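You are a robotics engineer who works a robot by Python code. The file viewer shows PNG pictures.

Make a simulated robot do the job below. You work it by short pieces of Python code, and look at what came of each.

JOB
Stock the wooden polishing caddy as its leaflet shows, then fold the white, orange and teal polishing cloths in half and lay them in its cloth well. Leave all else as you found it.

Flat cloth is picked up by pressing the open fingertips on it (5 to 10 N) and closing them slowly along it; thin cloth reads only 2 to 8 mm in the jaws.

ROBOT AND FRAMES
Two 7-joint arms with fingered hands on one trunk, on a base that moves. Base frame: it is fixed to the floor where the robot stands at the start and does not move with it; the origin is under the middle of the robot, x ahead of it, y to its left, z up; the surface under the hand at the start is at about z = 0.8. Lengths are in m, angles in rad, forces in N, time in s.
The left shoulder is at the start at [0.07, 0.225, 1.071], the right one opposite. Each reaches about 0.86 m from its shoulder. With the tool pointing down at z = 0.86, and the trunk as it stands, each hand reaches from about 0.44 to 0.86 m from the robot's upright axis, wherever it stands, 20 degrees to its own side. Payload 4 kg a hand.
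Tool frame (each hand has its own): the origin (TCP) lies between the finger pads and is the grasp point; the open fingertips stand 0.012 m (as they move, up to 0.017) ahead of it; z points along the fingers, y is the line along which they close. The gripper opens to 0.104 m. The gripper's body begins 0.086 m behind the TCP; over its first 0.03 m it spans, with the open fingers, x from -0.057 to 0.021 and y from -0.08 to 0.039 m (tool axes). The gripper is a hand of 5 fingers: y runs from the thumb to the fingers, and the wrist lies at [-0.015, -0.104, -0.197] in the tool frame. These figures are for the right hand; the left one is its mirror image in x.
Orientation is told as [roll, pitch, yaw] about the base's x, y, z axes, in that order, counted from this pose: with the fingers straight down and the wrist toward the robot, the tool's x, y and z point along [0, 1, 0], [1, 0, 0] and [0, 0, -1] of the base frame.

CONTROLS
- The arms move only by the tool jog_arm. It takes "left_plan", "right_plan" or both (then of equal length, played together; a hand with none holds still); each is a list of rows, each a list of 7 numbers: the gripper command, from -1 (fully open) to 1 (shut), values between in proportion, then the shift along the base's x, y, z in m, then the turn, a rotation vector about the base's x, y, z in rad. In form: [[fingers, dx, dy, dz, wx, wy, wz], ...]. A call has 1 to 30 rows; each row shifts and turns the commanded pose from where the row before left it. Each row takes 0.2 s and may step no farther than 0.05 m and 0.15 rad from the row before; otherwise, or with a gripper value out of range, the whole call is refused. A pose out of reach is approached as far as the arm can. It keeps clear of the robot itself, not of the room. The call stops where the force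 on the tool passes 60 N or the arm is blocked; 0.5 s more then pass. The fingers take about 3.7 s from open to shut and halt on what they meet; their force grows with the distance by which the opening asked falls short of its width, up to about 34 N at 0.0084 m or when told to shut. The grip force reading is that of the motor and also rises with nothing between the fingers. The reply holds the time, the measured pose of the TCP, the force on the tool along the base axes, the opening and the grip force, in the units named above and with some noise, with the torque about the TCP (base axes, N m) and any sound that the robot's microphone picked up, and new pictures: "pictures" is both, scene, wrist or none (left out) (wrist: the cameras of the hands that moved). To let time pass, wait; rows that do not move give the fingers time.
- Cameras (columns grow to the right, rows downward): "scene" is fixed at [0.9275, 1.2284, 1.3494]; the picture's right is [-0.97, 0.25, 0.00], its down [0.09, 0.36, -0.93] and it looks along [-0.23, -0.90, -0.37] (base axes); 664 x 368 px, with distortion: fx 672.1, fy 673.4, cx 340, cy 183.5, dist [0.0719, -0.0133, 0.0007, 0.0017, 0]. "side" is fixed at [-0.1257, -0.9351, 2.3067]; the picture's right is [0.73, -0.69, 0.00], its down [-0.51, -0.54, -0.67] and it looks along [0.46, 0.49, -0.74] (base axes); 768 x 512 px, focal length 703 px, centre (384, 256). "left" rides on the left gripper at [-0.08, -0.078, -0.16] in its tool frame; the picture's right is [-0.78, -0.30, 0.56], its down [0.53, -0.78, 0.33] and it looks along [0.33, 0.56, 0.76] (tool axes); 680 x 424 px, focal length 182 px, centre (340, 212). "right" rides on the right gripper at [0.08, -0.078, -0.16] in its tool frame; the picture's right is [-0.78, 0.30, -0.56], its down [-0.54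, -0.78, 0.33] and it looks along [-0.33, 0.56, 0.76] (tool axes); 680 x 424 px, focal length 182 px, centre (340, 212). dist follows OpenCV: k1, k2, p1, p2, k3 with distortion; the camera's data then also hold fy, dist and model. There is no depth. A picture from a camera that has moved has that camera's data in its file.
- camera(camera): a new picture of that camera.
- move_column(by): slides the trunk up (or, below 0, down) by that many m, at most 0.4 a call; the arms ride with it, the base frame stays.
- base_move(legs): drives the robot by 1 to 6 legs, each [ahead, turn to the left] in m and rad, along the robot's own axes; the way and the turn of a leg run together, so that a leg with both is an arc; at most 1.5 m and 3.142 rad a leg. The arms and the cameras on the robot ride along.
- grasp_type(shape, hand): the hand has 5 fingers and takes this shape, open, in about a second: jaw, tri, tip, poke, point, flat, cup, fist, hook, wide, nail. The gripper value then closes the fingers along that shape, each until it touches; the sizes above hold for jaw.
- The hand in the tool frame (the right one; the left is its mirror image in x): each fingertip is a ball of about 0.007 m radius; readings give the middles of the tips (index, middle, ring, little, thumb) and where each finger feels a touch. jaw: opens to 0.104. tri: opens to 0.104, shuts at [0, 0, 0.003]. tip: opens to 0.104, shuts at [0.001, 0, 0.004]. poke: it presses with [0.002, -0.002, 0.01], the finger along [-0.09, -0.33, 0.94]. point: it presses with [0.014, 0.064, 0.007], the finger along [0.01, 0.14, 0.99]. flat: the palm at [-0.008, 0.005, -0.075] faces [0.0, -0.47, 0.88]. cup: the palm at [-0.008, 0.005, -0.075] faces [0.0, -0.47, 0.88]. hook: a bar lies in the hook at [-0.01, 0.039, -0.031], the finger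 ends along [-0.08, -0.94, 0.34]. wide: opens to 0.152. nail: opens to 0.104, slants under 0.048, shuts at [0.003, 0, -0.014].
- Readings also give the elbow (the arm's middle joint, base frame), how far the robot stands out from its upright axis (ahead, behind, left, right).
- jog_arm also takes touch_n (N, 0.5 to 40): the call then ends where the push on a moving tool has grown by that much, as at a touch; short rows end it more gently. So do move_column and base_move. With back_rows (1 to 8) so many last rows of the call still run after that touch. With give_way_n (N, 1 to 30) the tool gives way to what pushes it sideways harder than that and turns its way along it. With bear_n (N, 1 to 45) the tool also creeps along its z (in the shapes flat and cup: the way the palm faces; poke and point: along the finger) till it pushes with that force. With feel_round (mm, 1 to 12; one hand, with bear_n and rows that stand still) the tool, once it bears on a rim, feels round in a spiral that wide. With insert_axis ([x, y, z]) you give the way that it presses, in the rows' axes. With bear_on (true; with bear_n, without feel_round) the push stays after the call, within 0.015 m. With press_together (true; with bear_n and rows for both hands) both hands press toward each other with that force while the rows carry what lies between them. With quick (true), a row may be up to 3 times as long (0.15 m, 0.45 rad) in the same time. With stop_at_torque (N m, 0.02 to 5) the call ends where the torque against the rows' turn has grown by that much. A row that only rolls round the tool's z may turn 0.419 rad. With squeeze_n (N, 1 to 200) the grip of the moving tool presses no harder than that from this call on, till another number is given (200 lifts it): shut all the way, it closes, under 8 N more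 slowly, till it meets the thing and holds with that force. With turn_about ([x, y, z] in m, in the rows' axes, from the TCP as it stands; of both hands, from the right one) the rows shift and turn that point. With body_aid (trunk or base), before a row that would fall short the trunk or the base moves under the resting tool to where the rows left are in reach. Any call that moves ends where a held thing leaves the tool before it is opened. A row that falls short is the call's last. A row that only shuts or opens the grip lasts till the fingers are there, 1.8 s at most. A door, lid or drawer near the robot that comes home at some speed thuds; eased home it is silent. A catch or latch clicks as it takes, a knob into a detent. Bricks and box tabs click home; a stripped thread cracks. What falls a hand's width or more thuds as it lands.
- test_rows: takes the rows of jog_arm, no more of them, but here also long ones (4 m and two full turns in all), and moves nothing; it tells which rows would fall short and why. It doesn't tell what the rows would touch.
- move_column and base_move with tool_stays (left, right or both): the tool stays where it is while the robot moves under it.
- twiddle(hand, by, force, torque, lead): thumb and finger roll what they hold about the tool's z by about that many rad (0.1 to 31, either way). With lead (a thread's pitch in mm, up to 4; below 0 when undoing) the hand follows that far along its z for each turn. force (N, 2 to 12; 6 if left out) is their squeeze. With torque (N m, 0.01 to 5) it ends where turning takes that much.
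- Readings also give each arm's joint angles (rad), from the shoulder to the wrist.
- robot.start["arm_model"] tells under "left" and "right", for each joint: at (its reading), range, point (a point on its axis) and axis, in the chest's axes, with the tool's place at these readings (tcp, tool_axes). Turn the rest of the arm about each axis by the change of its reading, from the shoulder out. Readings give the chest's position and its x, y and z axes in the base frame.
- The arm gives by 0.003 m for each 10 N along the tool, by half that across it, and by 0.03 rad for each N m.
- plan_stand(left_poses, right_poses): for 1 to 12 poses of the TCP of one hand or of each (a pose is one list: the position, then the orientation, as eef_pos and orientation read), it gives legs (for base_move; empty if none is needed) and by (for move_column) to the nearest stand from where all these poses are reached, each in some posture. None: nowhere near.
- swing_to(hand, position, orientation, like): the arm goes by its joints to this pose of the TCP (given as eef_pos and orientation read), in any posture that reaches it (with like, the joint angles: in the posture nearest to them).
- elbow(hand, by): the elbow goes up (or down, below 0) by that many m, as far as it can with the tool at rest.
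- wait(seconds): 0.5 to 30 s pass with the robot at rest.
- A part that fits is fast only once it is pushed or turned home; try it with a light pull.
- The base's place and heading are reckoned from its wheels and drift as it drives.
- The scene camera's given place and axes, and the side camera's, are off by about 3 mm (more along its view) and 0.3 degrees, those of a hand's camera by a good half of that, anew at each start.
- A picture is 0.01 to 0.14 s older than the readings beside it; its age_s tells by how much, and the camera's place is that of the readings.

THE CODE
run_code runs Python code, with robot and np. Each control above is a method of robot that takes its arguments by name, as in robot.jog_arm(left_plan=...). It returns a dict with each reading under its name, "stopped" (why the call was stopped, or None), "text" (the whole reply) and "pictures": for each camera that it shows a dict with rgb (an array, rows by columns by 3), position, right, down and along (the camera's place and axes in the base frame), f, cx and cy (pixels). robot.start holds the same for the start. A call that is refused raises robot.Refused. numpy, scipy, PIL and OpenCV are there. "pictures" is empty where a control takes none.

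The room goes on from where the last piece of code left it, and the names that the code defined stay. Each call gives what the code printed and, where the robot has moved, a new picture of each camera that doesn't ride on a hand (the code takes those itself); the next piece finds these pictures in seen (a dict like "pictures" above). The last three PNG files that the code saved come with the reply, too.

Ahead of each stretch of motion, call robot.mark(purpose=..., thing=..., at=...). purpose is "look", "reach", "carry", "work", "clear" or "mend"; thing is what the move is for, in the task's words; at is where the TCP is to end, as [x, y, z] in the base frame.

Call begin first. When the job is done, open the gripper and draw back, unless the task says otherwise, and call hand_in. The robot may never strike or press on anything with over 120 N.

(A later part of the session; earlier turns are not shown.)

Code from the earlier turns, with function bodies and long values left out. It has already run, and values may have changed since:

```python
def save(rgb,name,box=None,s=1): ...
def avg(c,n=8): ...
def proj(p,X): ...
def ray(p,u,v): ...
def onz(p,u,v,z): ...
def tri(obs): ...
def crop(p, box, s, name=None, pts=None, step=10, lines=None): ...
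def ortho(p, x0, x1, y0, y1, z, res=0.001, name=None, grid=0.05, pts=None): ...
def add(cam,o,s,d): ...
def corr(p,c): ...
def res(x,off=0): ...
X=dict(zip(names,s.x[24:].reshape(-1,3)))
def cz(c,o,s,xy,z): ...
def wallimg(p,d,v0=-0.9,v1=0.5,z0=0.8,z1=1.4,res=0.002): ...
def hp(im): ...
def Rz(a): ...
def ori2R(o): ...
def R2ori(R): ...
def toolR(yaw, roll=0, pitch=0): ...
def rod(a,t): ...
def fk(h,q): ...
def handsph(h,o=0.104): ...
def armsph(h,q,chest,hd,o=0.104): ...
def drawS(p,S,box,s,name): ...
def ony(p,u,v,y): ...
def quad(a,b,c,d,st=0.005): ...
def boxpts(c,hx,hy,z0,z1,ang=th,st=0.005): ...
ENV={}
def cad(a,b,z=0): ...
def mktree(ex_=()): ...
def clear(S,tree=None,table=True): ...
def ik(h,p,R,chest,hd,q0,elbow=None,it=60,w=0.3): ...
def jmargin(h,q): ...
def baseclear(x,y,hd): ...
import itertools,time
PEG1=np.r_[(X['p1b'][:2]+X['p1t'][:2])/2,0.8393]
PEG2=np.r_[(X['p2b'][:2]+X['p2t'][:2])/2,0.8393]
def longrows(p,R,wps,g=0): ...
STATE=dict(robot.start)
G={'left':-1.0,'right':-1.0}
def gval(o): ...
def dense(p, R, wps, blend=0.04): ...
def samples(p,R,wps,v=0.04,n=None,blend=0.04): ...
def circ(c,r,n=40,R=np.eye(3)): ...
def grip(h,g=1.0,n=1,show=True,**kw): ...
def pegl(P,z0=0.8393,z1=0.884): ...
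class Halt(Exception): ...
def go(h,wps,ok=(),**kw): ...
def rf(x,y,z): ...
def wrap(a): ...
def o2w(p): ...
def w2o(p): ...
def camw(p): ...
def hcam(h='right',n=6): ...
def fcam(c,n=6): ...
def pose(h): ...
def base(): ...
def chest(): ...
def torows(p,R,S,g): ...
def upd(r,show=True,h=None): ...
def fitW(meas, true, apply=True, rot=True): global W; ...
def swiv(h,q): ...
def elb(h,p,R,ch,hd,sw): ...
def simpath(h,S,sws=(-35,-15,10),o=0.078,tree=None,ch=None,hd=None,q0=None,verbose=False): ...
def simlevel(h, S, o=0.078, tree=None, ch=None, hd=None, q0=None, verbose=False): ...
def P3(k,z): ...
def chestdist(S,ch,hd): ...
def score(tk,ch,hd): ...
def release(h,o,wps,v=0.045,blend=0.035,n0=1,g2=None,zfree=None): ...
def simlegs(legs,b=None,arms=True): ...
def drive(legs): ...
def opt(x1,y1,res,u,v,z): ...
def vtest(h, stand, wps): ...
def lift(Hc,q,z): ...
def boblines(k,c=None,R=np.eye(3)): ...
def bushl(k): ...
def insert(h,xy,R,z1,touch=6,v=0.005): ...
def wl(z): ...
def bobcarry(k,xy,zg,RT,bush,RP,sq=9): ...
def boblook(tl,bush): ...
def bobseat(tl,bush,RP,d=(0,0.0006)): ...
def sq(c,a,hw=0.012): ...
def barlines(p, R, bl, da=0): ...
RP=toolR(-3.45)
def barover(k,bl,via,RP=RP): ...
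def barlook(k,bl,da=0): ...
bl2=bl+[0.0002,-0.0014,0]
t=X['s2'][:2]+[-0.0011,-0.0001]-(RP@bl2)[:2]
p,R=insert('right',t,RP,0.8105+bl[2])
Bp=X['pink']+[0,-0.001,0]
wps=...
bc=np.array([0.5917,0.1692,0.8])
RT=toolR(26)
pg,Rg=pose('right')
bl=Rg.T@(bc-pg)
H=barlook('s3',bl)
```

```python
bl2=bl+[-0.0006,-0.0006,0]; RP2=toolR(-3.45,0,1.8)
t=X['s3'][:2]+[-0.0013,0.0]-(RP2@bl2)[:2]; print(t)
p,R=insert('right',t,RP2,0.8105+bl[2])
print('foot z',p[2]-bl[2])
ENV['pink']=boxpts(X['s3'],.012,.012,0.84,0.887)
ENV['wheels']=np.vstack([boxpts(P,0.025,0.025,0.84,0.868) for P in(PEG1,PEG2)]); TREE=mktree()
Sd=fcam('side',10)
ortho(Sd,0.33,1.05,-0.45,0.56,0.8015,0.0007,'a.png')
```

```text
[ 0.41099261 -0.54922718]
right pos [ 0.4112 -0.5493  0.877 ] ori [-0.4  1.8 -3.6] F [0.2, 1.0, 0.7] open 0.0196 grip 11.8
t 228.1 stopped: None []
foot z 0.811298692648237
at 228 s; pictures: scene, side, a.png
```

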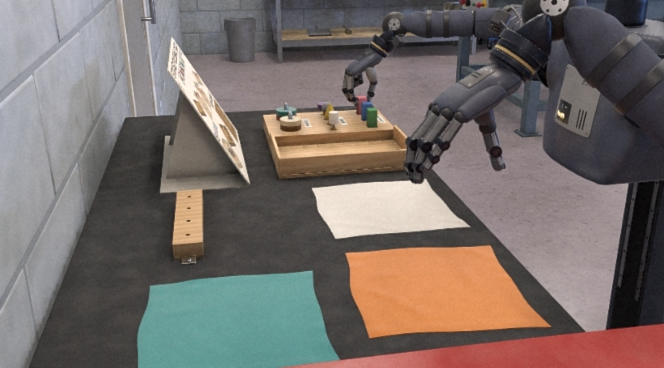

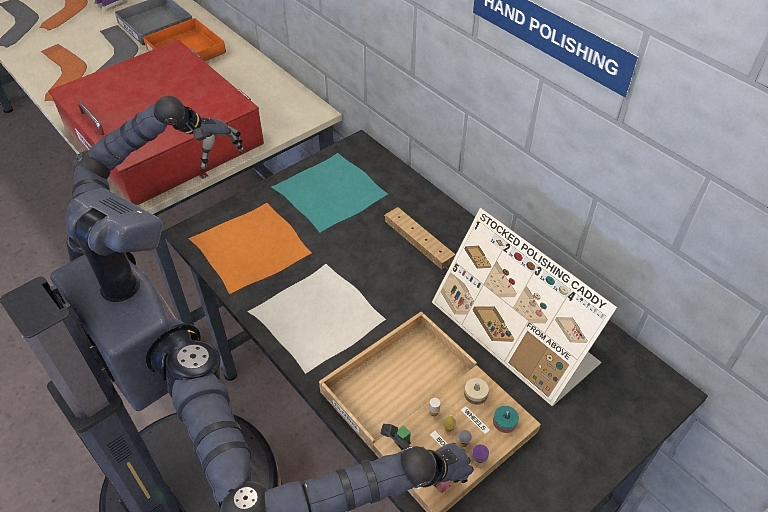

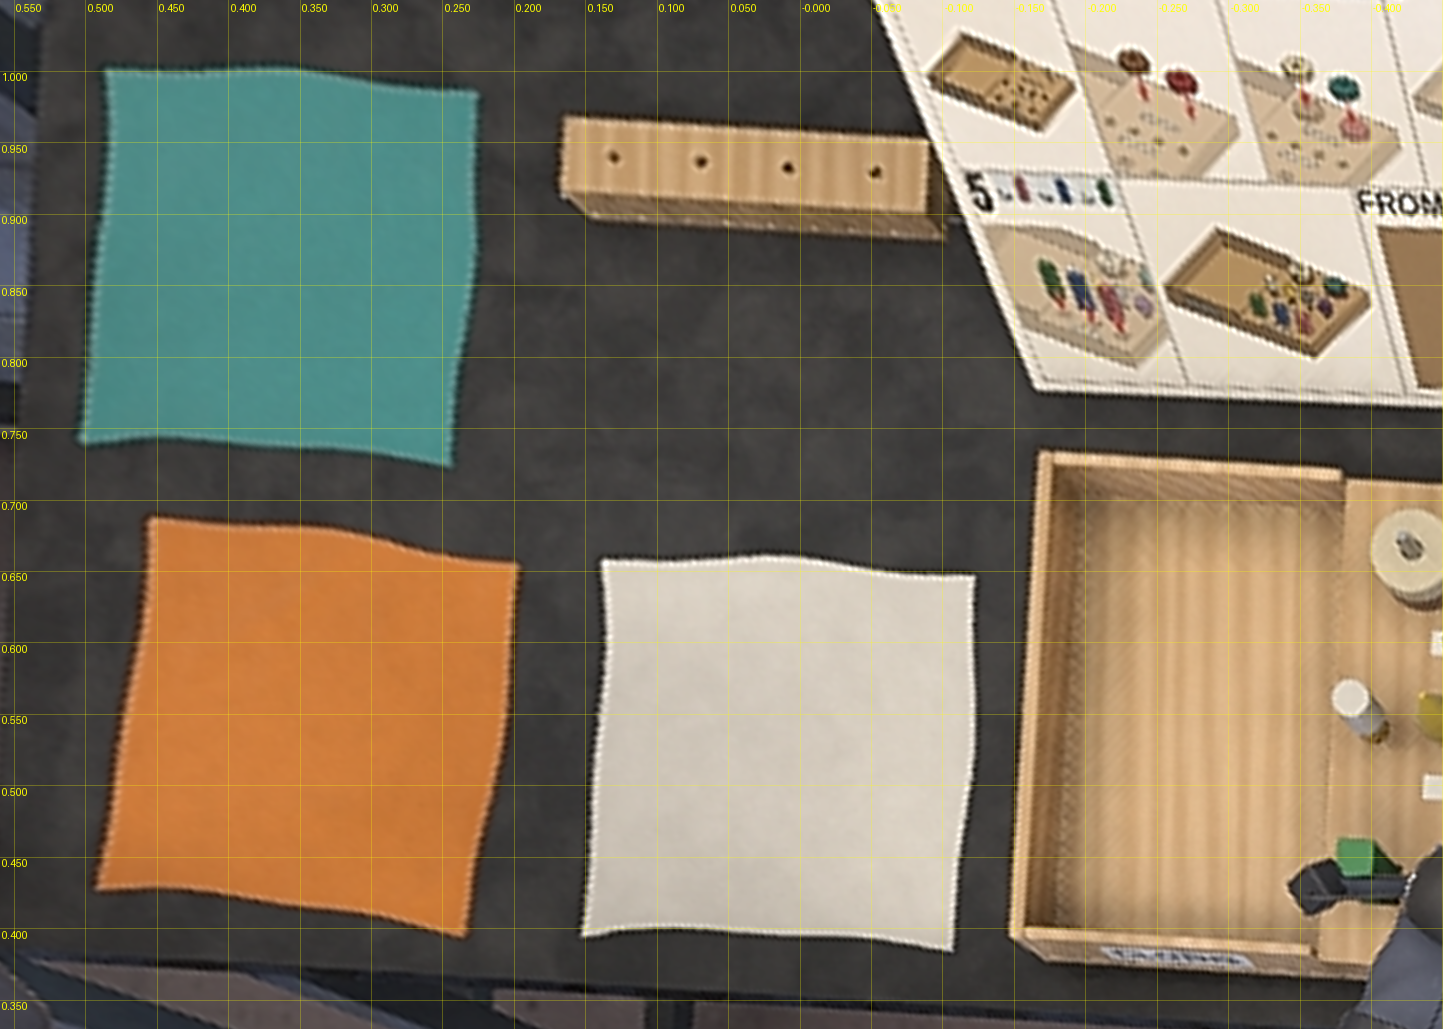

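```python
X['tNL']=np.array([0.740,0.504,0.8018])
CL={k:np.array([X[k[0]+s] for s in('NL','NR','FR','FL')]) for k in('white','orange','teal')}
for k,Q in CL.items():
    a=np.degrees(np.arctan2(*((Q[3]+Q[2]-Q[0]-Q[1])[1::-1]))); a2=np.degrees(np.arctan2(*((Q[3]+Q[0]-Q[2]-Q[1])[1::-1])))-90
    print(k,Q.mean(0).round(4),round(a,1),round(a2,1),np.linalg.norm(np.roll(Q,-1,0)-Q,axis=1).round(3))
def pair(c,yaw,s=0.21,roll=6,pitch=0):
    n=Rz(np.radians(yaw))@np.array([0,1,0.]); c=np.array(c,float)
    return {'left':(c+n*s/2,toolR(yaw,-roll,pitch)),'right':(c-n*s/2,toolR(yaw,roll,pitch))}
def pscore(P,ch,hd):
    m=[]; Q=Rz(-hd)
    for h,(p,R) in P.items():
        sg=1 if h=='right' else -1
        Wr=p+R@np.array([-0.015*sg,-0.104,-0.197]); E,D=elb(h,p,R,ch,hd,-15)
        f=(Wr-E)/np.linalg.norm(Wr-E); bend=np.degrees(np.arccos(f@(R@np.array([0,0.6,0.8]))))
        pts=np.array([E+(Wr-E)*t for t in(0.3,0.6,1)]+[p+R@np.array([0.08*sg,-0.08,-0.165])]); L=(pts-ch)@Q.T
        dc=np.linalg.norm(np.maximum(np.abs(L-[0.04,0,-0.04])-[0.14,0.15,0.15],0),axis=1).min()-0.042
        m+=[(0.625-D)/0.04,(D-0.25)/0.08,(112-bend)/15,(dc-0.02)/0.04]
    return min(m)
WC=lambda b,z: cad(0.165,b,z)
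wellP=[pair(WC(-0.185,0.96),-93.45),pair(WC(-0.06,0.835),-93.45)]
ANG=dict(white=-2.5,orange=-7.5,teal=-3.7)
res_=[]; t0=time.time()
for x,y,zc in itertools.product(np.arange(0.06,0.28,0.04),np.arange(0.05,0.36,0.05),(1.071,1.15,1.22,1.29)):
    ch=np.array([x,y,zc]); o={}
    o['well']=max((round(min(pscore(P,ch,np.radians(a)) for P in wellP),2),a) for a in range(-90,-29,8) if min(baseclear(x,y,np.radians(a)))>0.03) if min(baseclear(x,y,-0.6))>0.03 else (-9,0)
    if o['well'][0]<0.3: continue
    for k,Q in CL.items():
        o[k]=max((round(min(pscore(pair(np.r_[Q.mean(0)[:2],z],ANG[k]+d),ch,np.radians(a)) for z in(0.812,0.97)),2),a,d) for d in(0,-90,90) for a in range(-64,65,8))
    res_.append((min(v[0] for v in o.values()),round(x,2),round(y,2),zc,o))
res_.sort(key=lambda a:-a[0])
for r in res_[:14]: print(*r[:4],{k:tuple(float(a) for a in v) for k,v in r[4].items()})
print(time.time()-t0)
```

```text
white [0.5211 0.0157 0.8019] -3.0 -2.4 [0.261 0.264 0.261 0.264]
orange [0.5413 0.3454 0.8018] -8.1 -7.3 [0.26  0.263 0.261 0.264]
teal [0.8631 0.3653 0.8018] -4.0 -3.4 [0.26  0.264 0.261 0.262]
0.08 0.14 0.25 1.22 {'well': (0.58, -74.0), 'white': (0.33, -8.0, 0.0), 'orange': (0.08, 8.0, 0.0), 'teal': (0.21, 0.0, 0.0)}
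0.08 0.26 0.2 1.22 {'well': (1.59, -82.0), 'white': (0.08, -64.0, 90.0), 'orange': (0.09, 56.0, -90.0), 'teal': (2.14, 0.0, 0.0)}
0.04 0.26 0.2 1.29 {'well': (2.13, -82.0), 'white': (0.04, -48.0, 90.0), 'orange': (0.09, 40.0, -90.0), 'teal': (1.75, 8.0, 0.0)}
-0.04 0.18 0.2 1.29 {'well': (1.82, -74.0), 'white': (0.07, -16.0, 0.0), 'orange': (-0.04, 8.0, 0.0), 'teal': (0.02, 8.0, 0.0)}
-0.05 0.26 0.15 1.22 {'well': (1.21, -82.0), 'white': (0.3, -64.0, 90.0), 'orange': (-0.05, 56.0, -90.0), 'teal': (1.9, 8.0, 0.0)}
-0.07 0.26 0.15 1.29 {'well': (1.75, -82.0), 'white': (0.21, -48.0, 90.0), 'orange': (-0.07, 48.0, -90.0), 'teal': (1.5, 8.0, 0.0)}
-0.08 0.26 0.2 1.15 {'well': (1.09, -82.0), 'white': (-0.08, -64.0, 90.0), 'orange': (-0.03, 64.0, -90.0), 'teal': (2.02, -8.0, 0.0)}
-0.09 0.18 0.25 1.29 {'well': (0.75, -74.0), 'white': (0.34, -16.0, 0.0), 'orange': (-0.09, 0.0, 0.0), 'teal': (0.35, 0.0, 0.0)}
-0.1 0.14 0.25 1.15 {'well': (0.66, -74.0), 'white': (0.03, -8.0, 0.0), 'orange': (-0.1, 0.0, 0.0), 'teal': (0.72, 0.0, 0.0)}
-0.17 0.14 0.15 1.15 {'well': (1.18, -82.0), 'white': (-0.17, -8.0, 0.0), 'orange': (0.06, -8.0, 0.0), 'teal': (0.09, 8.0, 0.0)}
-0.17 0.14 0.2 1.15 {'well': (1.25, -74.0), 'white': (-0.01, -8.0, 0.0), 'orange': (-0.17, 0.0, 0.0), 'teal': (0.3, 8.0, 0.0)}
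-0.19 0.22 0.2 1.29 {'well': (2.02, -82.0), 'white': (-0.18, -48.0, 90.0), 'orange': (-0.19, 40.0, -90.0), 'teal': (0.89, 8.0, 0.0)}
-0.2 0.14 0.2 1.22 {'well': (1.56, -74.0), 'white': (0.16, -16.0, 0.0), 'orange': (0.16, 0.0, 0.0), 'teal': (-0.2, 8.0, 0.0)}
-0.21 0.18 0.15 1.29 {'well': (1.97, -82.0), 'white': (-0.21, -8.0, 0.0), 'orange': (0.13, 8.0, 0.0), 'teal': (-0.19, 8.0, 0.0)}
7.445535898208618
at 228 s; pictures: none, as the robot has not moved
```

```python
def opair(c,fdir,far='left',s=0.20):
    f=Rz(np.radians(fdir))@np.array([1,0,0.]); c=np.array(c,float); sg=1 if far=='left' else -1
    return {'left':(c+sg*f*s/2,toolR(fdir-90)),'right':(c-sg*f*s/2,toolR(fdir+90))}
for far in('left','right'):
  wellO=[opair(WC(-0.185,0.96),-3.45,far),opair(WC(-0.06,0.835),-3.45,far)]
  res_=[]
  for x,y,zc in itertools.product(np.arange(0.02,0.28,0.04),np.arange(-0.15,0.3,0.05),(1.071,1.15,1.22,1.29)):
    ch=np.array([x,y,zc]); o={}
    if min(baseclear(x,y,-0.6))<0.03: continue
    o['well']=max((round(min(pscore(P,ch,np.radians(a)) for P in wellO),2),a) for a in range(-72,1,8))
    if o['well'][0]<0.3: continue
    for k,Q in CL.items():
        o[k]=max((round(min(pscore(opair(np.r_[Q.mean(0)[:2],z],ANG[k]+d,far),ch,np.radians(a)) for z in(0.812,0.97)),2),a,d) for d in(0,90) for a in range(-40,73,8))
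    res_.append((min(v[0] for k,v in o.items() if k!='teal'),round(x,2),round(y,2),zc,o))
  res_.sort(key=lambda a:-a[0]); print(far)
  for r in res_[:8]: print(*r[:4],{k:tuple(float(a) for a in v) for k,v in r[4].items()})
print('parallel, best stands per job')
for zc in(1.2,1.27):
  for k in('white','orange','teal','well'):
    out=[]
    for x,y in itertools.product(np.arange(0.02,0.32,0.04),np.arange(-0.05,0.42,0.05)):
        ch=np.array([x,y,zc])
        for a in (range(-90,-49,8) if k=='well' else range(-24,33,8)):
            if min(baseclear(x,y,np.radians(a)))<0.04: continue
            Ps=wellP if k=='well' else [pair(np.r_[CL[k].mean(0)[:2],z],ANG[k]) for z in(0.812,0.97)]
            out.append((round(float(min(pscore(P,ch,np.radians(a)) for P in Ps)),2),round(float(x),2),round(float(y),2),a))
    print(zc,k,sorted(out,reverse=True)[:6])
```

```text
left
0.96 0.06 0.0 1.22 {'well': (1.54, -40.0), 'white': (1.02, -8.0, 0.0), 'orange': (0.96, 40.0, 90.0), 'teal': (-6.02, 32.0, 90.0)}
0.91 0.14 -0.05 1.29 {'well': (2.35, -40.0), 'white': (1.05, 32.0, 90.0), 'orange': (0.91, 40.0, 90.0), 'teal': (-5.23, 40.0, 90.0)}
0.88 0.1 0.1 1.22 {'well': (0.88, -48.0), 'white': (1.06, -32.0, 0.0), 'orange': (1.32, 48.0, 90.0), 'teal': (-4.03, 32.0, 90.0)}
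0.86 0.06 0.05 1.15 {'well': (0.86, -48.0), 'white': (1.38, -24.0, 0.0), 'orange': (1.23, -8.0, 0.0), 'teal': (-5.06, 32.0, 90.0)}
0.83 0.14 -0.1 1.15 {'well': (1.45, -40.0), 'white': (0.83, 40.0, 90.0), 'orange': (1.19, 40.0, 90.0), 'teal': (-4.86, 40.0, 90.0)}
0.81 0.06 0.0 1.15 {'well': (1.36, -40.0), 'white': (1.02, -8.0, 0.0), 'orange': (0.81, 40.0, 90.0), 'teal': (-5.66, 32.0, 90.0)}
0.81 0.14 -0.05 1.22 {'well': (2.06, -40.0), 'white': (0.81, 32.0, 90.0), 'orange': (1.57, 40.0, 90.0), 'teal': (-4.71, 40.0, 90.0)}
0.79 0.14 0.0 1.29 {'well': (2.05, -40.0), 'white': (0.79, 24.0, 90.0), 'orange': (1.76, 40.0, 90.0), 'teal': (-4.79, 40.0, 90.0)}
right
0.99 0.06 0.0 1.15 {'well': (1.1, 0.0), 'white': (1.51, 24.0, 0.0), 'orange': (0.99, 32.0, 0.0), 'teal': (-5.63, 32.0, 0.0)}
0.94 0.1 -0.05 1.22 {'well': (1.1, -16.0), 'white': (1.17, 32.0, 0.0), 'orange': (0.94, 40.0, 0.0), 'teal': (-5.79, 32.0, 0.0)}
0.82 0.1 0.0 1.29 {'well': (1.24, 0.0), 'white': (0.97, 16.0, 90.0), 'orange': (0.82, 40.0, 0.0), 'teal': (-5.66, 32.0, 0.0)}
0.79 0.06 0.0 1.22 {'well': (1.01, 0.0), 'white': (1.51, 24.0, 0.0), 'orange': (0.79, 32.0, 0.0), 'teal': (-5.99, 32.0, 0.0)}
0.79 0.14 0.05 1.29 {'well': (1.17, -8.0), 'white': (0.79, 0.0, 90.0), 'orange': (1.99, 32.0, 0.0), 'teal': (-4.26, 32.0, 0.0)}
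0.75 0.1 -0.05 1.15 {'well': (0.99, -16.0), 'white': (1.17, 32.0, 0.0), 'orange': (0.75, 32.0, 0.0), 'teal': (-5.43, 32.0, 0.0)}
0.74 0.06 0.0 1.071 {'well': (0.85, 0.0), 'white': (1.51, 24.0, 0.0), 'orange': (0.74, 24.0, 0.0), 'teal': (-5.47, 32.0, 0.0)}
0.73 0.1 0.0 1.22 {'well': (1.12, -8.0), 'white': (0.73, 16.0, 90.0), 'orange': (1.36, 32.0, 0.0), 'teal': (-5.15, 32.0, 0.0)}
parallel, best stands per job
1.2 white [(1.59, 0.02, 0.3, 0), (1.51, 0.02, 0.35, -8), (1.48, 0.06, 0.35, 0), (1.47, 0.02, 0.35, 0), (1.41, 0.02, 0.4, -16), (1.39, 0.06, 0.4, -8)]
1.2 orange [(1.49, 0.02, 0.1, -16), (1.47, 0.02, 0.1, -8), (1.4, 0.02, 0.15, -8), (1.37, 0.02, 0.3, 0), (1.33, 0.02, 0.4, -8), (1.32, 0.06, 0.05, -16)]
1.2 teal [(2.11, 0.22, 0.25, 0), (2.02, 0.26, 0.2, 0), (1.96, 0.22, 0.25, 8), (1.83, 0.22, 0.2, 8), (1.79, 0.3, 0.15, -8), (1.78, 0.26, 0.2, 8)]
1.2 well [(1.66, 0.22, 0.2, -90), (1.65, 0.18, 0.2, -82), (1.6, 0.14, 0.2, -74), (1.54, 0.22, 0.2, -82), (1.54, 0.14, 0.15, -82), (1.53, 0.22, 0.25, -82)]
1.27 white [(1.81, 0.02, 0.3, -8), (1.75, 0.02, 0.25, -8), (1.65, 0.02, 0.35, -16), (1.63, 0.02, 0.3, 0), (1.61, 0.06, 0.35, -8), (1.61, 0.02, 0.2, -8)]
1.27 orange [(1.65, 0.02, 0.25, 0), (1.61, 0.02, 0.1, 0), (1.59, 0.02, 0.15, -8), (1.58, 0.02, 0.2, 0), (1.57, 0.02, 0.3, 0), (1.56, 0.02, 0.15, 0)]
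1.27 teal [(2.13, 0.3, 0.2, 0), (2.0, 0.26, 0.2, 8), (1.89, 0.3, 0.2, 8), (1.88, 0.3, 0.15, 8), (1.75, 0.3, 0.15, 0), (1.74, 0.26, 0.15, 8)]
1.27 well [(2.08, 0.22, 0.2, -82), (1.94, 0.18, 0.2, -74), (1.87, 0.18, 0.15, -82), (1.81, 0.22, 0.2, -74), (1.75, 0.14, 0.15, -74), (1.72, 0.26, 0.2, -74)]
at 228 s; pictures: none, as the robot has not moved
```

```python
b=base()
for zc in(1.071,1.15,1.2,1.25):
    ch=np.r_[b[:2],zc]
    print(zc,'well',[(a,round(float(min(pscore(P,ch,np.radians(a)) for P in wellP)),2)) for a in range(-84,-47,6)])
    for k in('white','orange'):
        print('   ',k,[(a,round(float(min(pscore(pair(np.r_[CL[k].mean(0)[:2],z],ANG[k]),ch,np.radians(a)) for z in(0.812,0.99))),2)) for a in range(-24,25,8)])
def vtest2(stand,Ps):
    b=base(); Q=Rz(b[2]-stand[2]); dz=chest()[2]-stand[3]; pl={}
    for h in('left','right'):
        w=[(Q@(np.array(P[h][0])-np.r_[stand[:2],0])+np.r_[b[:2],dz],Q@P[h][1]) for P in Ps]
        p,R=pose(h); pl[h+'_plan']=torows(p,R,w,G[h])
    r=robot.test_rows(**pl)
    return [l for l in r['text'].split('\n') if 'fingertips' not in l]
cw=CL['white'].mean(0); co=CL['orange'].mean(0)
for s,ro in[(0.21,6),(0.21,3),(0.21,0),(0.19,6)]:
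    print(s,ro,vtest2(np.r_[b,1.19],[pair(np.r_[cw[:2],z],ANG['white'],s,ro) for z in(0.97,0.81,0.99)]))
print(vtest2(np.r_[b,1.19],[pair(np.r_[co[:2],z],ANG['orange']) for z in(0.97,0.81,0.99)]))
for a in(-60,-66,-72):
    print(a,vtest2(np.r_[b[:2],np.radians(a),1.19],[pair(WC(-0.12,1.0),-80),pair(WC(-0.185,0.96),-93.45),pair(WC(-0.06,0.83),-93.45),pair(WC(-0.06,0.83),-93.45,pitch=-15),pair(WC(-0.04,0.95),-93.45)]))
```

```text
1.071 well [(-84, -0.14), (-78, 0.35), (-72, 0.73), (-66, 0.49), (-60, 0.27), (-54, 0.04), (-48, -0.54)]
    white [(-24, -0.04), (-16, 0.12), (-8, 0.32), (0, 0.5), (8, 0.14), (16, -0.16), (24, -0.4)]
    orange [(-24, 0.83), (-16, 0.65), (-8, 0.37), (0, 0.08), (8, -0.19), (16, -0.46), (24, -0.7)]
1.15 well [(-84, -0.0), (-78, 0.49), (-72, 1.02), (-66, 0.99), (-60, 0.74), (-54, 0.18), (-48, -0.4)]
    white [(-24, 0.07), (-16, 0.48), (-8, 0.71), (0, 0.43), (8, 0.07), (16, -0.24), (24, -0.49)]
    orange [(-24, 0.77), (-16, 0.89), (-8, 0.72), (0, 0.45), (8, 0.18), (16, -0.08), (24, -0.32)]
1.2 well [(-84, -0.04), (-78, 0.45), (-72, 0.97), (-66, 1.22), (-60, 0.7), (-54, 0.14), (-48, -0.44)]
    white [(-24, 0.05), (-16, 0.46), (-8, 0.8), (0, 0.41), (8, 0.05), (16, -0.27), (24, -0.51)]
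    orange [(-24, 0.75), (-16, 0.87), (-8, 0.98), (0, 0.71), (8, 0.45), (16, 0.2), (24, -0.04)]
1.25 well [(-84, -0.18), (-78, 0.31), (-72, 0.79), (-66, 1.07), (-60, 0.55), (-54, -0.0), (-48, -0.58)]
    white [(-24, 0.14), (-16, 0.54), (-8, 0.88), (0, 0.5), (8, 0.15), (16, -0.16), (24, -0.39)]
    orange [(-24, 0.83), (-16, 0.95), (-8, 1.15), (0, 1.0), (8, 0.74), (16, 0.5), (24, 0.28)]
0.21 6 ['every row is in reach']
0.21 3 ['every row is in reach']
0.21 0 ['every row is in reach']
0.19 6 ['every row is in reach']
['every row is in reach']
-60 ['every row is in reach']
-66 ["right hand would fall short: row 4, 5 (row 4: the arm would meet the robot's body; short by 0.0 m and 0.262 rad; another posture of the arm reaches the last pose; with body_aid the robot looks for a place from which the rows are in reach)"]
-72 ["right hand would fall short: row 3, 4, 5 (row 3: the arm would meet the robot's body; short by 0.121 m and 0.0 rad; no clear posture reaches the last pose from here; it does with the tool turned by [0.244, 0.07, 0.017] rad about the base axes; with body_aid the robot looks for a place from which the rows are in reach)"]
at 228 s; pictures: scene, side
```

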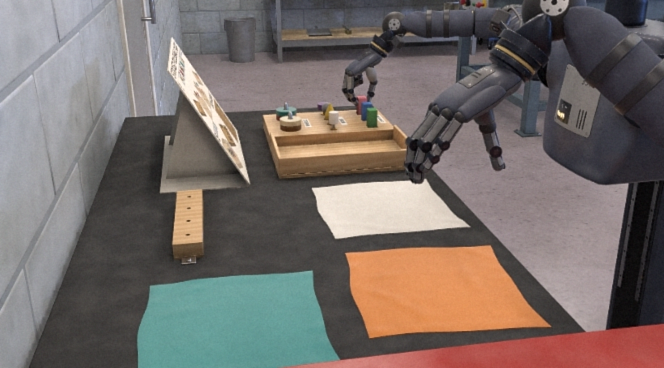

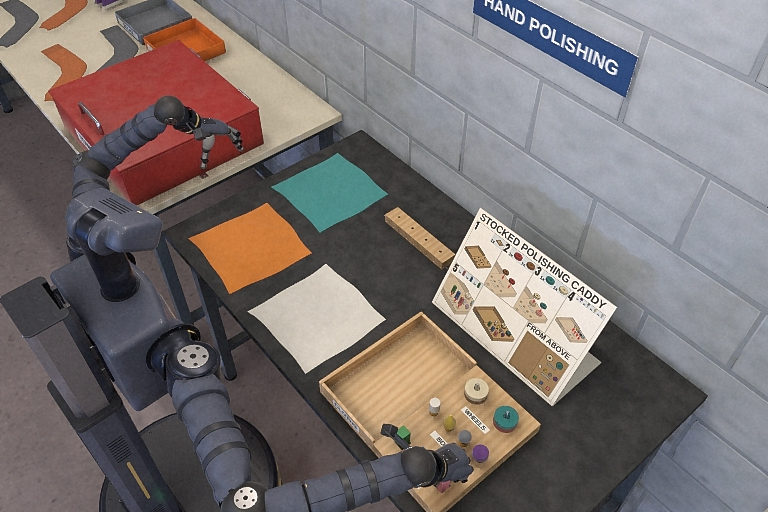

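```python
def plen(p,R,wps,blend=0.04):
    return len(samples(p,R,wps,0.04,blend=blend))
def plan2(wl,wr,v=0.04,g=None,blend=0.04):
    W_={'left':wl,'right':wr}; n=max(len(samples(*pose(h),W_[h],v,blend=blend)) for h in W_)
    S={h:samples(*pose(h),W_[h],v,n=n,blend=blend) for h in W_}
    return S,{h+'_plan':torows(*pose(h),S[h],G[h] if g is None else g) for h in W_}
def handgap(S,o=0.06):
    m=9
    for (pl,Rl),(pr,Rr) in zip(S['left'],S['right']):
        a=handsph('left',o); b=handsph('right',o)
        A_=pl+a[:,:3]@Rl.T; B_=pr+b[:,:3]@Rr.T
        m=min(m,(np.linalg.norm(A_[:,None]-B_[None],axis=2)-a[:,3:4]-b[:,3]).min())
    return m
def run2(pl,ok=(),show=True,**kw):
    for h in('left','right'): G[h]=pl[h+'_plan'][-1][0]
    n=len(pl['left_plan'])
    for i in range(0,n,30):
        r=upd(robot.jog_arm(**{k:v[i:i+30] for k,v in pl.items()},**kw),show and i+30>=n)
        if r['stopped']:
            if any(k in r['stopped'] for k in ok): break
            raise Halt(r['stopped'])
    return r
def check2(S,pl,o=0.06):
    t=[l for l in robot.test_rows(**{k:v[:30] for k,v in pl.items()})['text'].split('\n') if 'fingertips' not in l]
    print(len(pl['left_plan']),'rows',t,'gap %.3f'%handgap(S,o))
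    for h in S: simpath(h,S[h],sws=(-20,),o=o)
    return t==['every row is in reach']
def gop(Ps,**kw):
    return plan2([P['left'] for P in Ps],[P['right'] for P in Ps],**kw)
p,R=pose('right')
robot.mark(purpose='clear',thing='pink compound bar',at=[float(a) for a in w2o(np.r_[p[:2],1.05])])
r=release('right',0.047,[(np.r_[p[:2],0.925],R)],v=0.03)
r=upd(robot.move_column(by=0.12))
TREE=mktree()
cW=np.array([0.5225,0.009]); ROLL=4
robot.mark(purpose='reach',thing='white polishing cloth',at=[float(a) for a in w2o(np.r_[cW,0.812])])
r=upd(robot.grasp_type(shape='tri',hand='left'),h='left')
S,pl=gop([pair(np.r_[cW,0.93],-2.5,roll=ROLL),pair(np.r_[cW,0.83],-2.5,roll=ROLL)],g=gval(0.06),v=0.045,blend=0.07)
if check2(S,pl): r=run2(pl)
print(STATE['left_fingertips'],STATE['right_fingertips'],STATE['left_joint angles'],STATE['right_joint angles'])
HL=hcam('left');HR=hcam('right')
save(HL['rgb'],'a.png',None,1.6);save(HR['rgb'],'b.png',None,1.6)
crop(fcam('side'),(370,360,560,512),7,'c.png')
```

```text
right pos [ 0.411  -0.5485  0.9237] ori [-0.4  1.8 -3.6] F [-0.3, 0.0, -0.1] open 0.0462 grip 0.1
t 231.1 stopped: None []
left pos [0.5752 0.4611 1.1664] ori [ 0.1  0.  -1.7] F [0.9, 1.2, 0.6] open 0.1036 grip 0.0
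right pos [ 0.4111 -0.5488  1.0434] ori [-0.4  1.8 -3.6] F [0.9, 1.3, -0.7] open 0.0462 grip 0.1
t 233.4 stopped: None []
left pos [0.5751 0.4611 1.1671] ori [ 0.1 -0.1 -1.7] F [0.5, 1.2, 1.0] open 0.102 grip 0.0
t 234.3 stopped: None []
15 rows ['every row is in reach'] gap 0.025
sw -20 hand 0.043 (sph 12,row 14) arm 0.165 (sph 21,row 5) jm 0.27 (j4,row 6) err 0.0000 D 0.31..0.39
sw -20 hand 0.032 (sph 8,row 14) arm 0.131 (sph 26,row 14) jm 0.02 (j3,row 7) err 0.0056 D 0.29..0.49
left pos [0.5273 0.1143 0.8296] ori [-3.7  0.1 -2.4] F [0.2, 1.0, 1.0] open 0.0604 grip 0.1
right pos [ 0.5181 -0.0948  0.8297] ori [ 4.2  0.  -2.8] F [0.0, 1.3, 0.4] open 0.058 grip 0.0
t 237.7 stopped: None []
[[-0.008, 0.0374, 0.0044], [0.0094, 0.0367, 0.0038], [0.0253, -0.0075, -0.0566], [0.0369, -0.0078, -0.0622], [-0.0006, -0.0374, 0.003]] [[0.0094, 0.0371, 0.004], [-0.0081, 0.0375, 0.0042], [-0.0242, -0.0068, -0.0555], [-0.0358, -0.0077, -0.062], [-0.0004, -0.0372, 0.0027]] [0.92, 0.4, -1.433, 1.963, 0.333, -1.543, 1.478] [1.044, 1.077, -1.573, 2.178, 0.445, -1.094, 1.435]
at 238 s; pictures: scene, side, a.png, b.png, c.png
```

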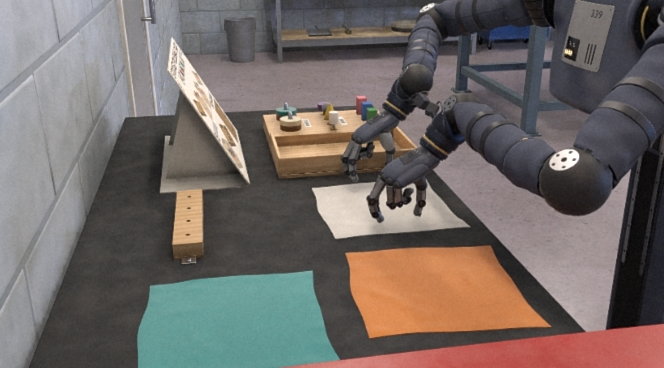

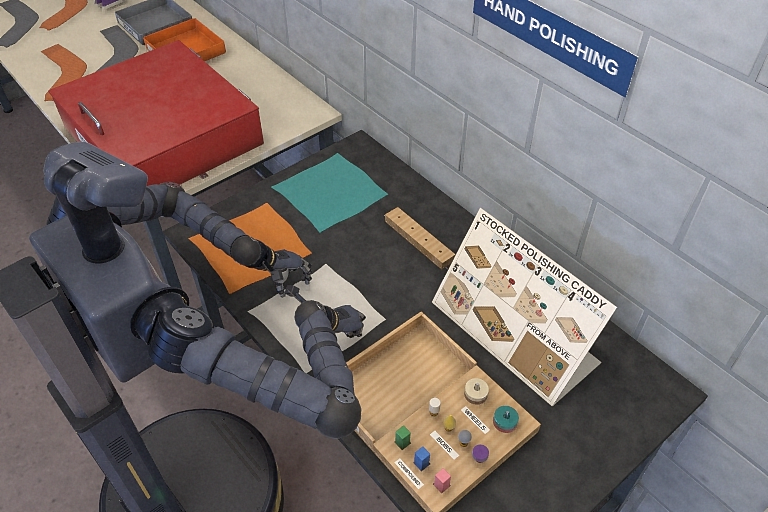

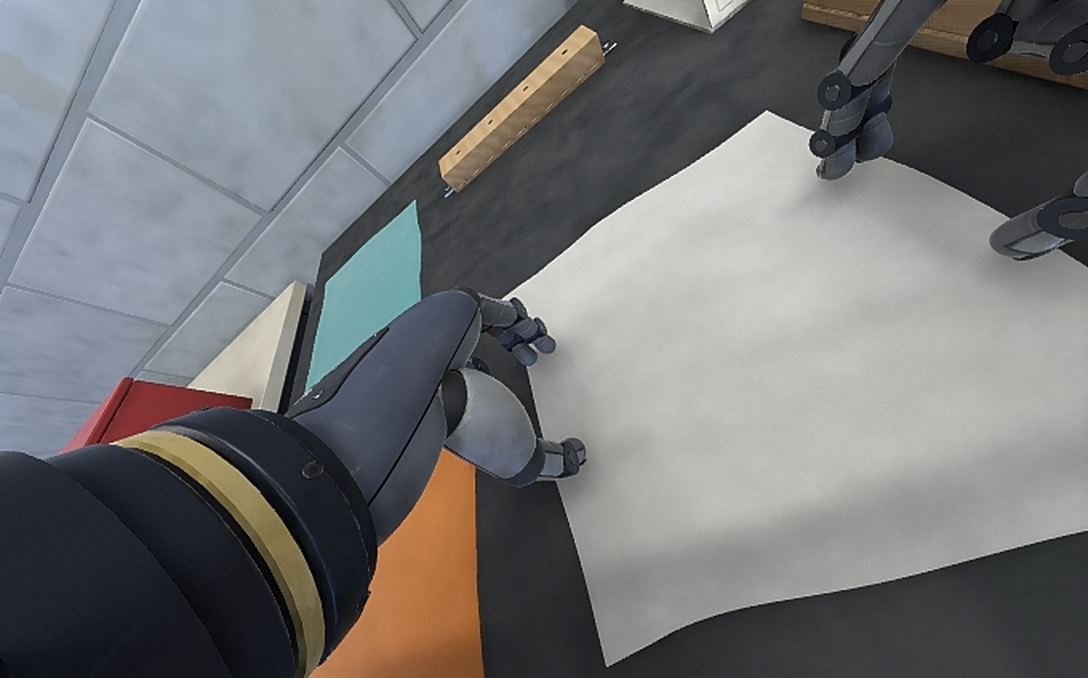

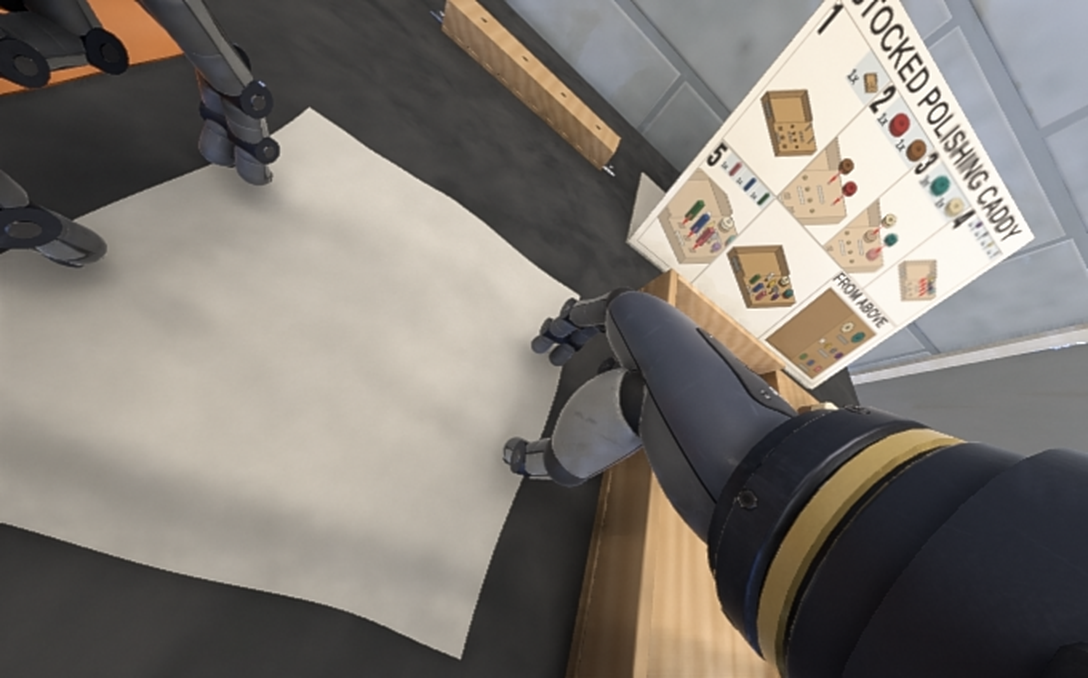

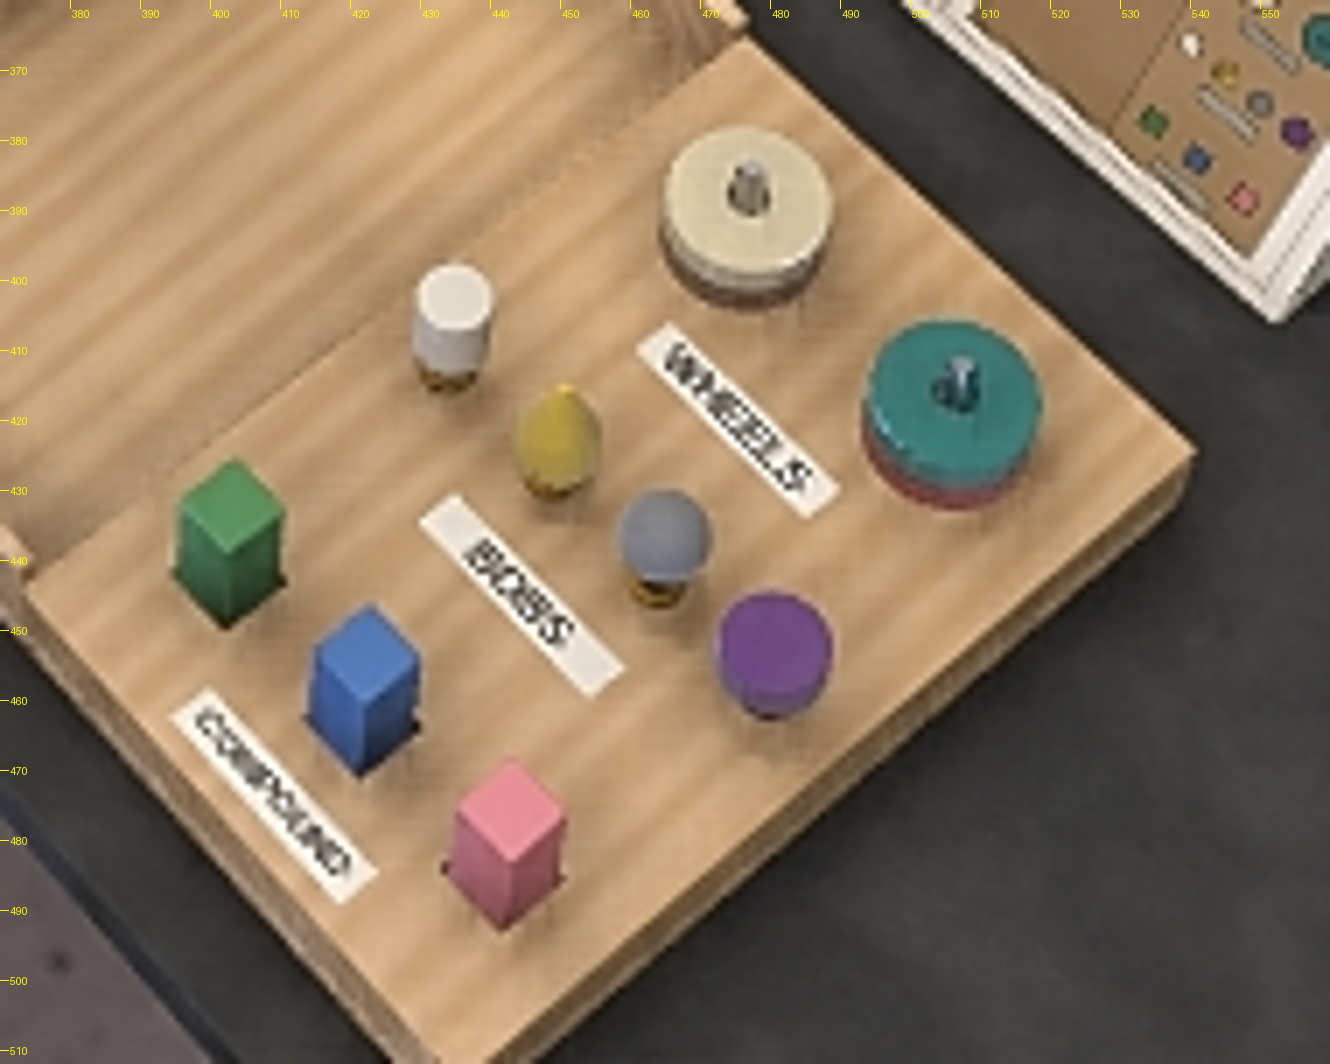

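```python
def both(rows): return {'left_plan':[list(r) for r in rows],'right_plan':[list(r) for r in rows]}
def still(g): return [g,0,0,0,0,0,0]
def tips():
    for h in('left','right'): print(h,np.array(STATE[h+'_fingertips'])[[0,1,4]].tolist(),STATE.get(h+'_touch'),STATE.get(h+'_mean force'))
S,pl=gop([pair(np.r_[cW,0.8155],-2.5,roll=ROLL)],v=0.008); r=run2(pl,show=False)
robot.mark(purpose='work',thing='white polishing cloth',at=[float(a) for a in w2o(np.r_[cW,0.812])])
rows=[still(gval(0.06))]*6+[still(gval(o)) for o in(0.052,0.044,0.036,0.028,0.02)]+[still(1.0)]*3
r=run2(both(rows),bear_n=7,squeeze_n=20); tips(); print([l for l in r['text'].split('\n') if ':' not in l or 'bear' in l])
HL=hcam('left');HR=hcam('right')
save(HL['rgb'],'a.png',None,1.8);save(HR['rgb'],'b.png',None,1.8)
crop(fcam('scene'),(290,150,490,260),7,'c.png')
```

```text
left pos [0.5279 0.1128 0.8125] ori [-4.4 -0.3 -2.8] F [-0.7, 1.0, 4.2] open 0.0416 grip 0.0
right pos [ 0.5195 -0.0952  0.8124] ori [ 4.3 -0.6 -2.3] F [-1.3, 0.4, 5.1] open 0.0424 grip 0.0
t 241.4 stopped: stopped in row 8 (left hand): the held thing left the tool; the commanded pose is now the measured one []
Traceback (most recent call last):
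  File "code65", line 9, in <module>
    r=run2(both(rows),bear_n=7,squeeze_n=20); tips(); print([l for l in r['text'].split('\n') if ':' not in l or 'bear' in l])
  File "code64", line 22, in run2
    raise Halt(r['stopped'])
Halt: stopped in row 8 (left hand): the held thing left the tool; the commanded pose is now the measured one
at 242 s; pictures: scene, side
```

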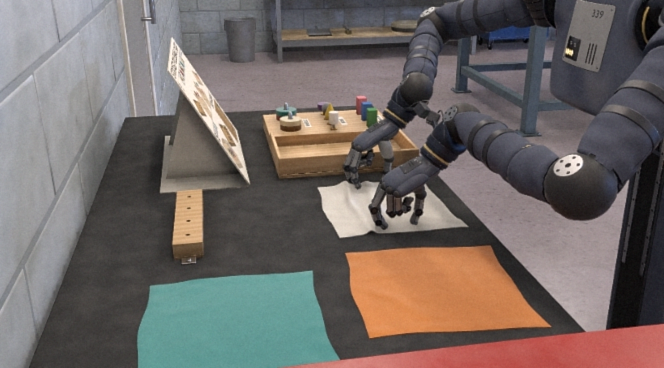

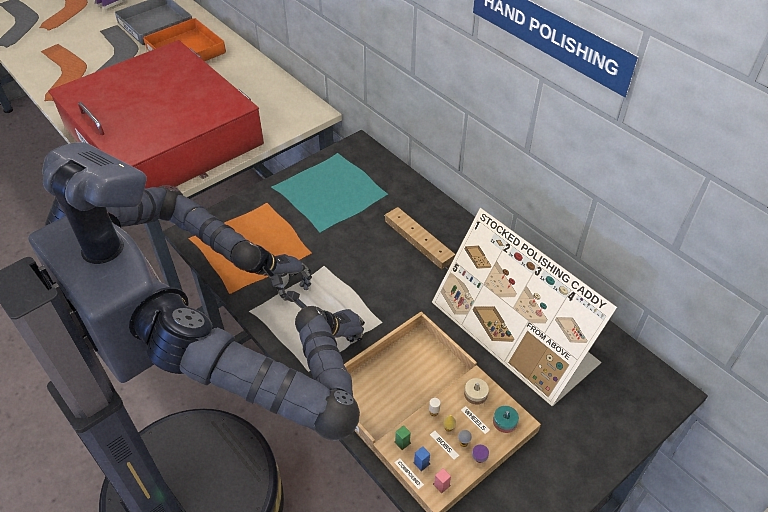

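```python
tips()
HL=hcam('left');HR=hcam('right')
save(HL['rgb'],'a.png',None,1.8);save(HR['rgb'],'b.png',None,1.8)
crop(fcam('scene'),(290,150,490,260),7,'c.png')
```

```text
left [[-0.0085, 0.0324, 0.0041], [0.01, 0.0269, 0.0027], [-0.0002, -0.0278, 0.0028]] None [2.32, 1.25, 3.97]
right [[0.0089, 0.0317, 0.004], [-0.009, 0.0263, 0.003], [0.0003, -0.0284, 0.0034]] [[0.0091, 0.0088, 0.0046], [-0.009, 0.0093, 0.0043], None, None, [0.0005, -0.0152, 0.002]] [0.26, 0.6, 5.07]
at 242 s; pictures: a.png, b.png, c.png
```

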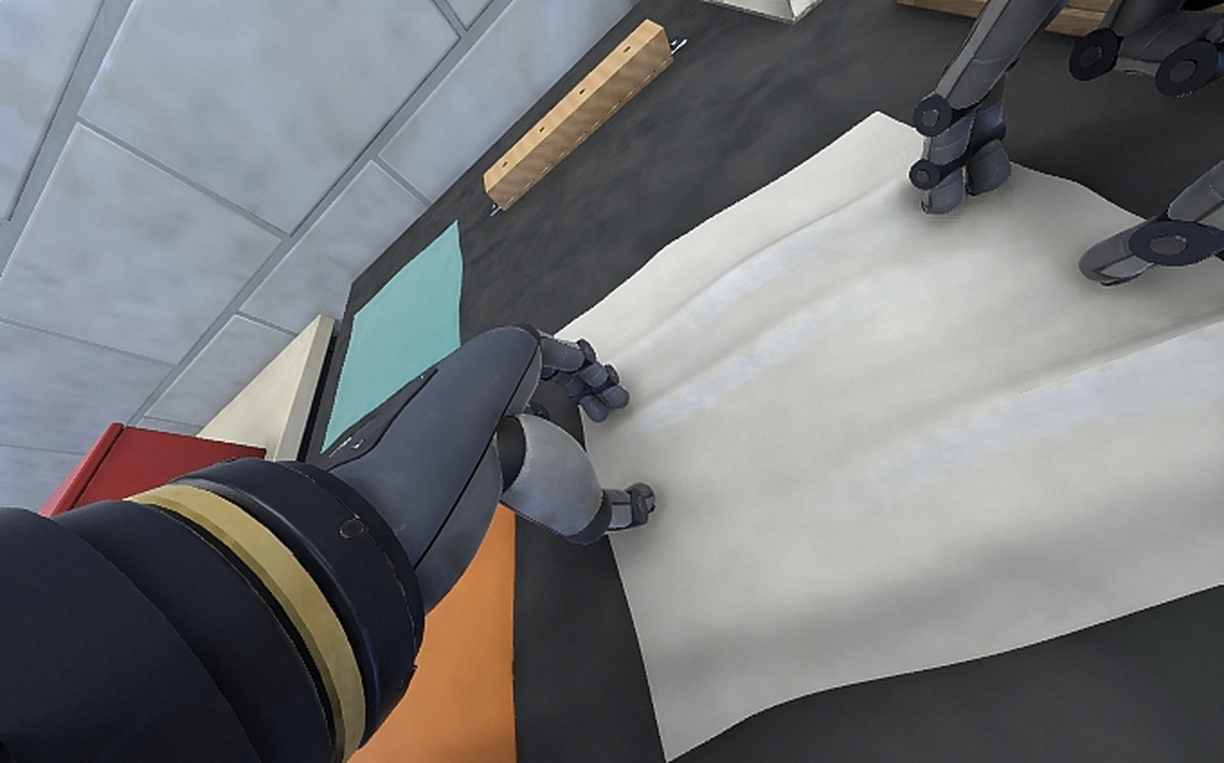

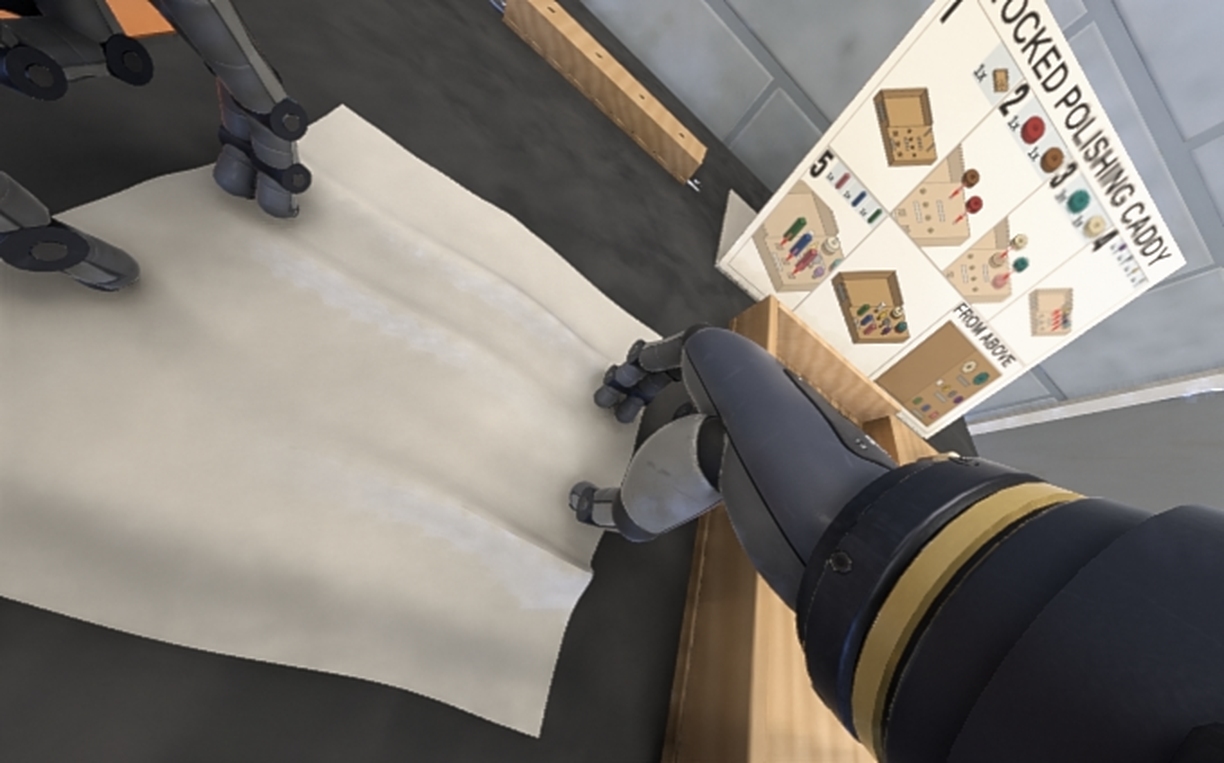

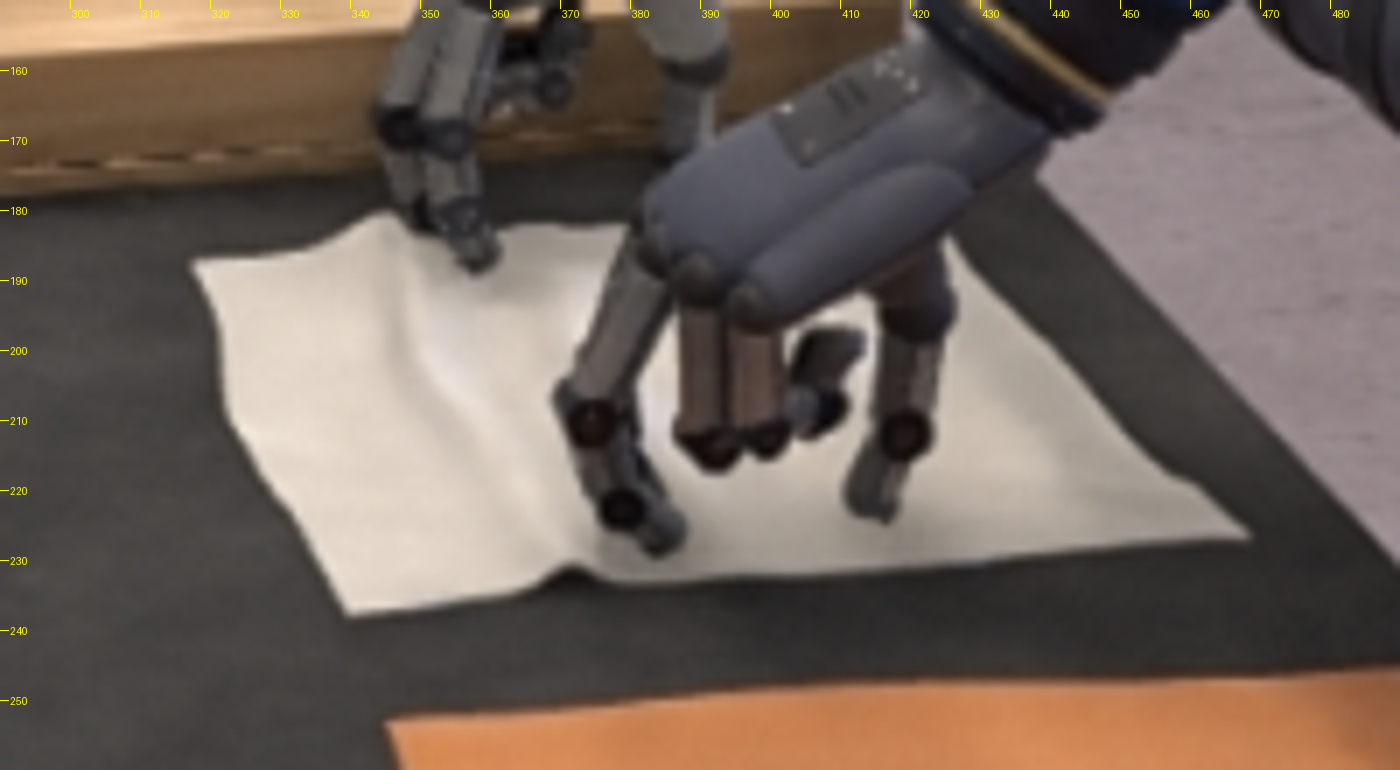

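```python
_upd=upd
def upd(r,show=True,h=None):
    for k in('left_touch','right_touch','left_mean force','right_mean force'): STATE.pop(k,None)
    return _upd(r,show,h)
rows=[still(gval(0.042))]*4+[still(1.0)]*3
r=run2(both(rows),bear_n=8,squeeze_n=20,ok=('held thing',)); tips()
HL=hcam('left');HR=hcam('right')
save(HL['rgb'],'a.png',None,1.8);save(HR['rgb'],'b.png',None,1.8)
crop(fcam('scene'),(290,150,490,260),7,'c.png')
```

```text
left pos [0.5305 0.112  0.8107] ori [-4.5 -0.8 -2.7] F [2.0, -0.4, 8.4] open 0.011 grip 20.2
right pos [ 0.5224 -0.0953  0.8102] ori [ 4.3 -1.  -2.4] F [1.8, -1.7, 8.5] open 0.0132 grip 20.6
t 245.0 stopped: None []
left [[-0.0087, 0.011, 0.003], [0.01, 0.008, 0.0009], [-0.0033, -0.0034, -0.0016]] None [1.06, -0.39, 7.56]
right [[0.0072, 0.0104, 0.0034], [-0.0087, 0.0079, 0.0014], [0.0021, -0.0008, -0.0025]] None [2.7, -0.41, 6.99]
at 245 s; pictures: scene, side, a.png, b.png, c.png
```

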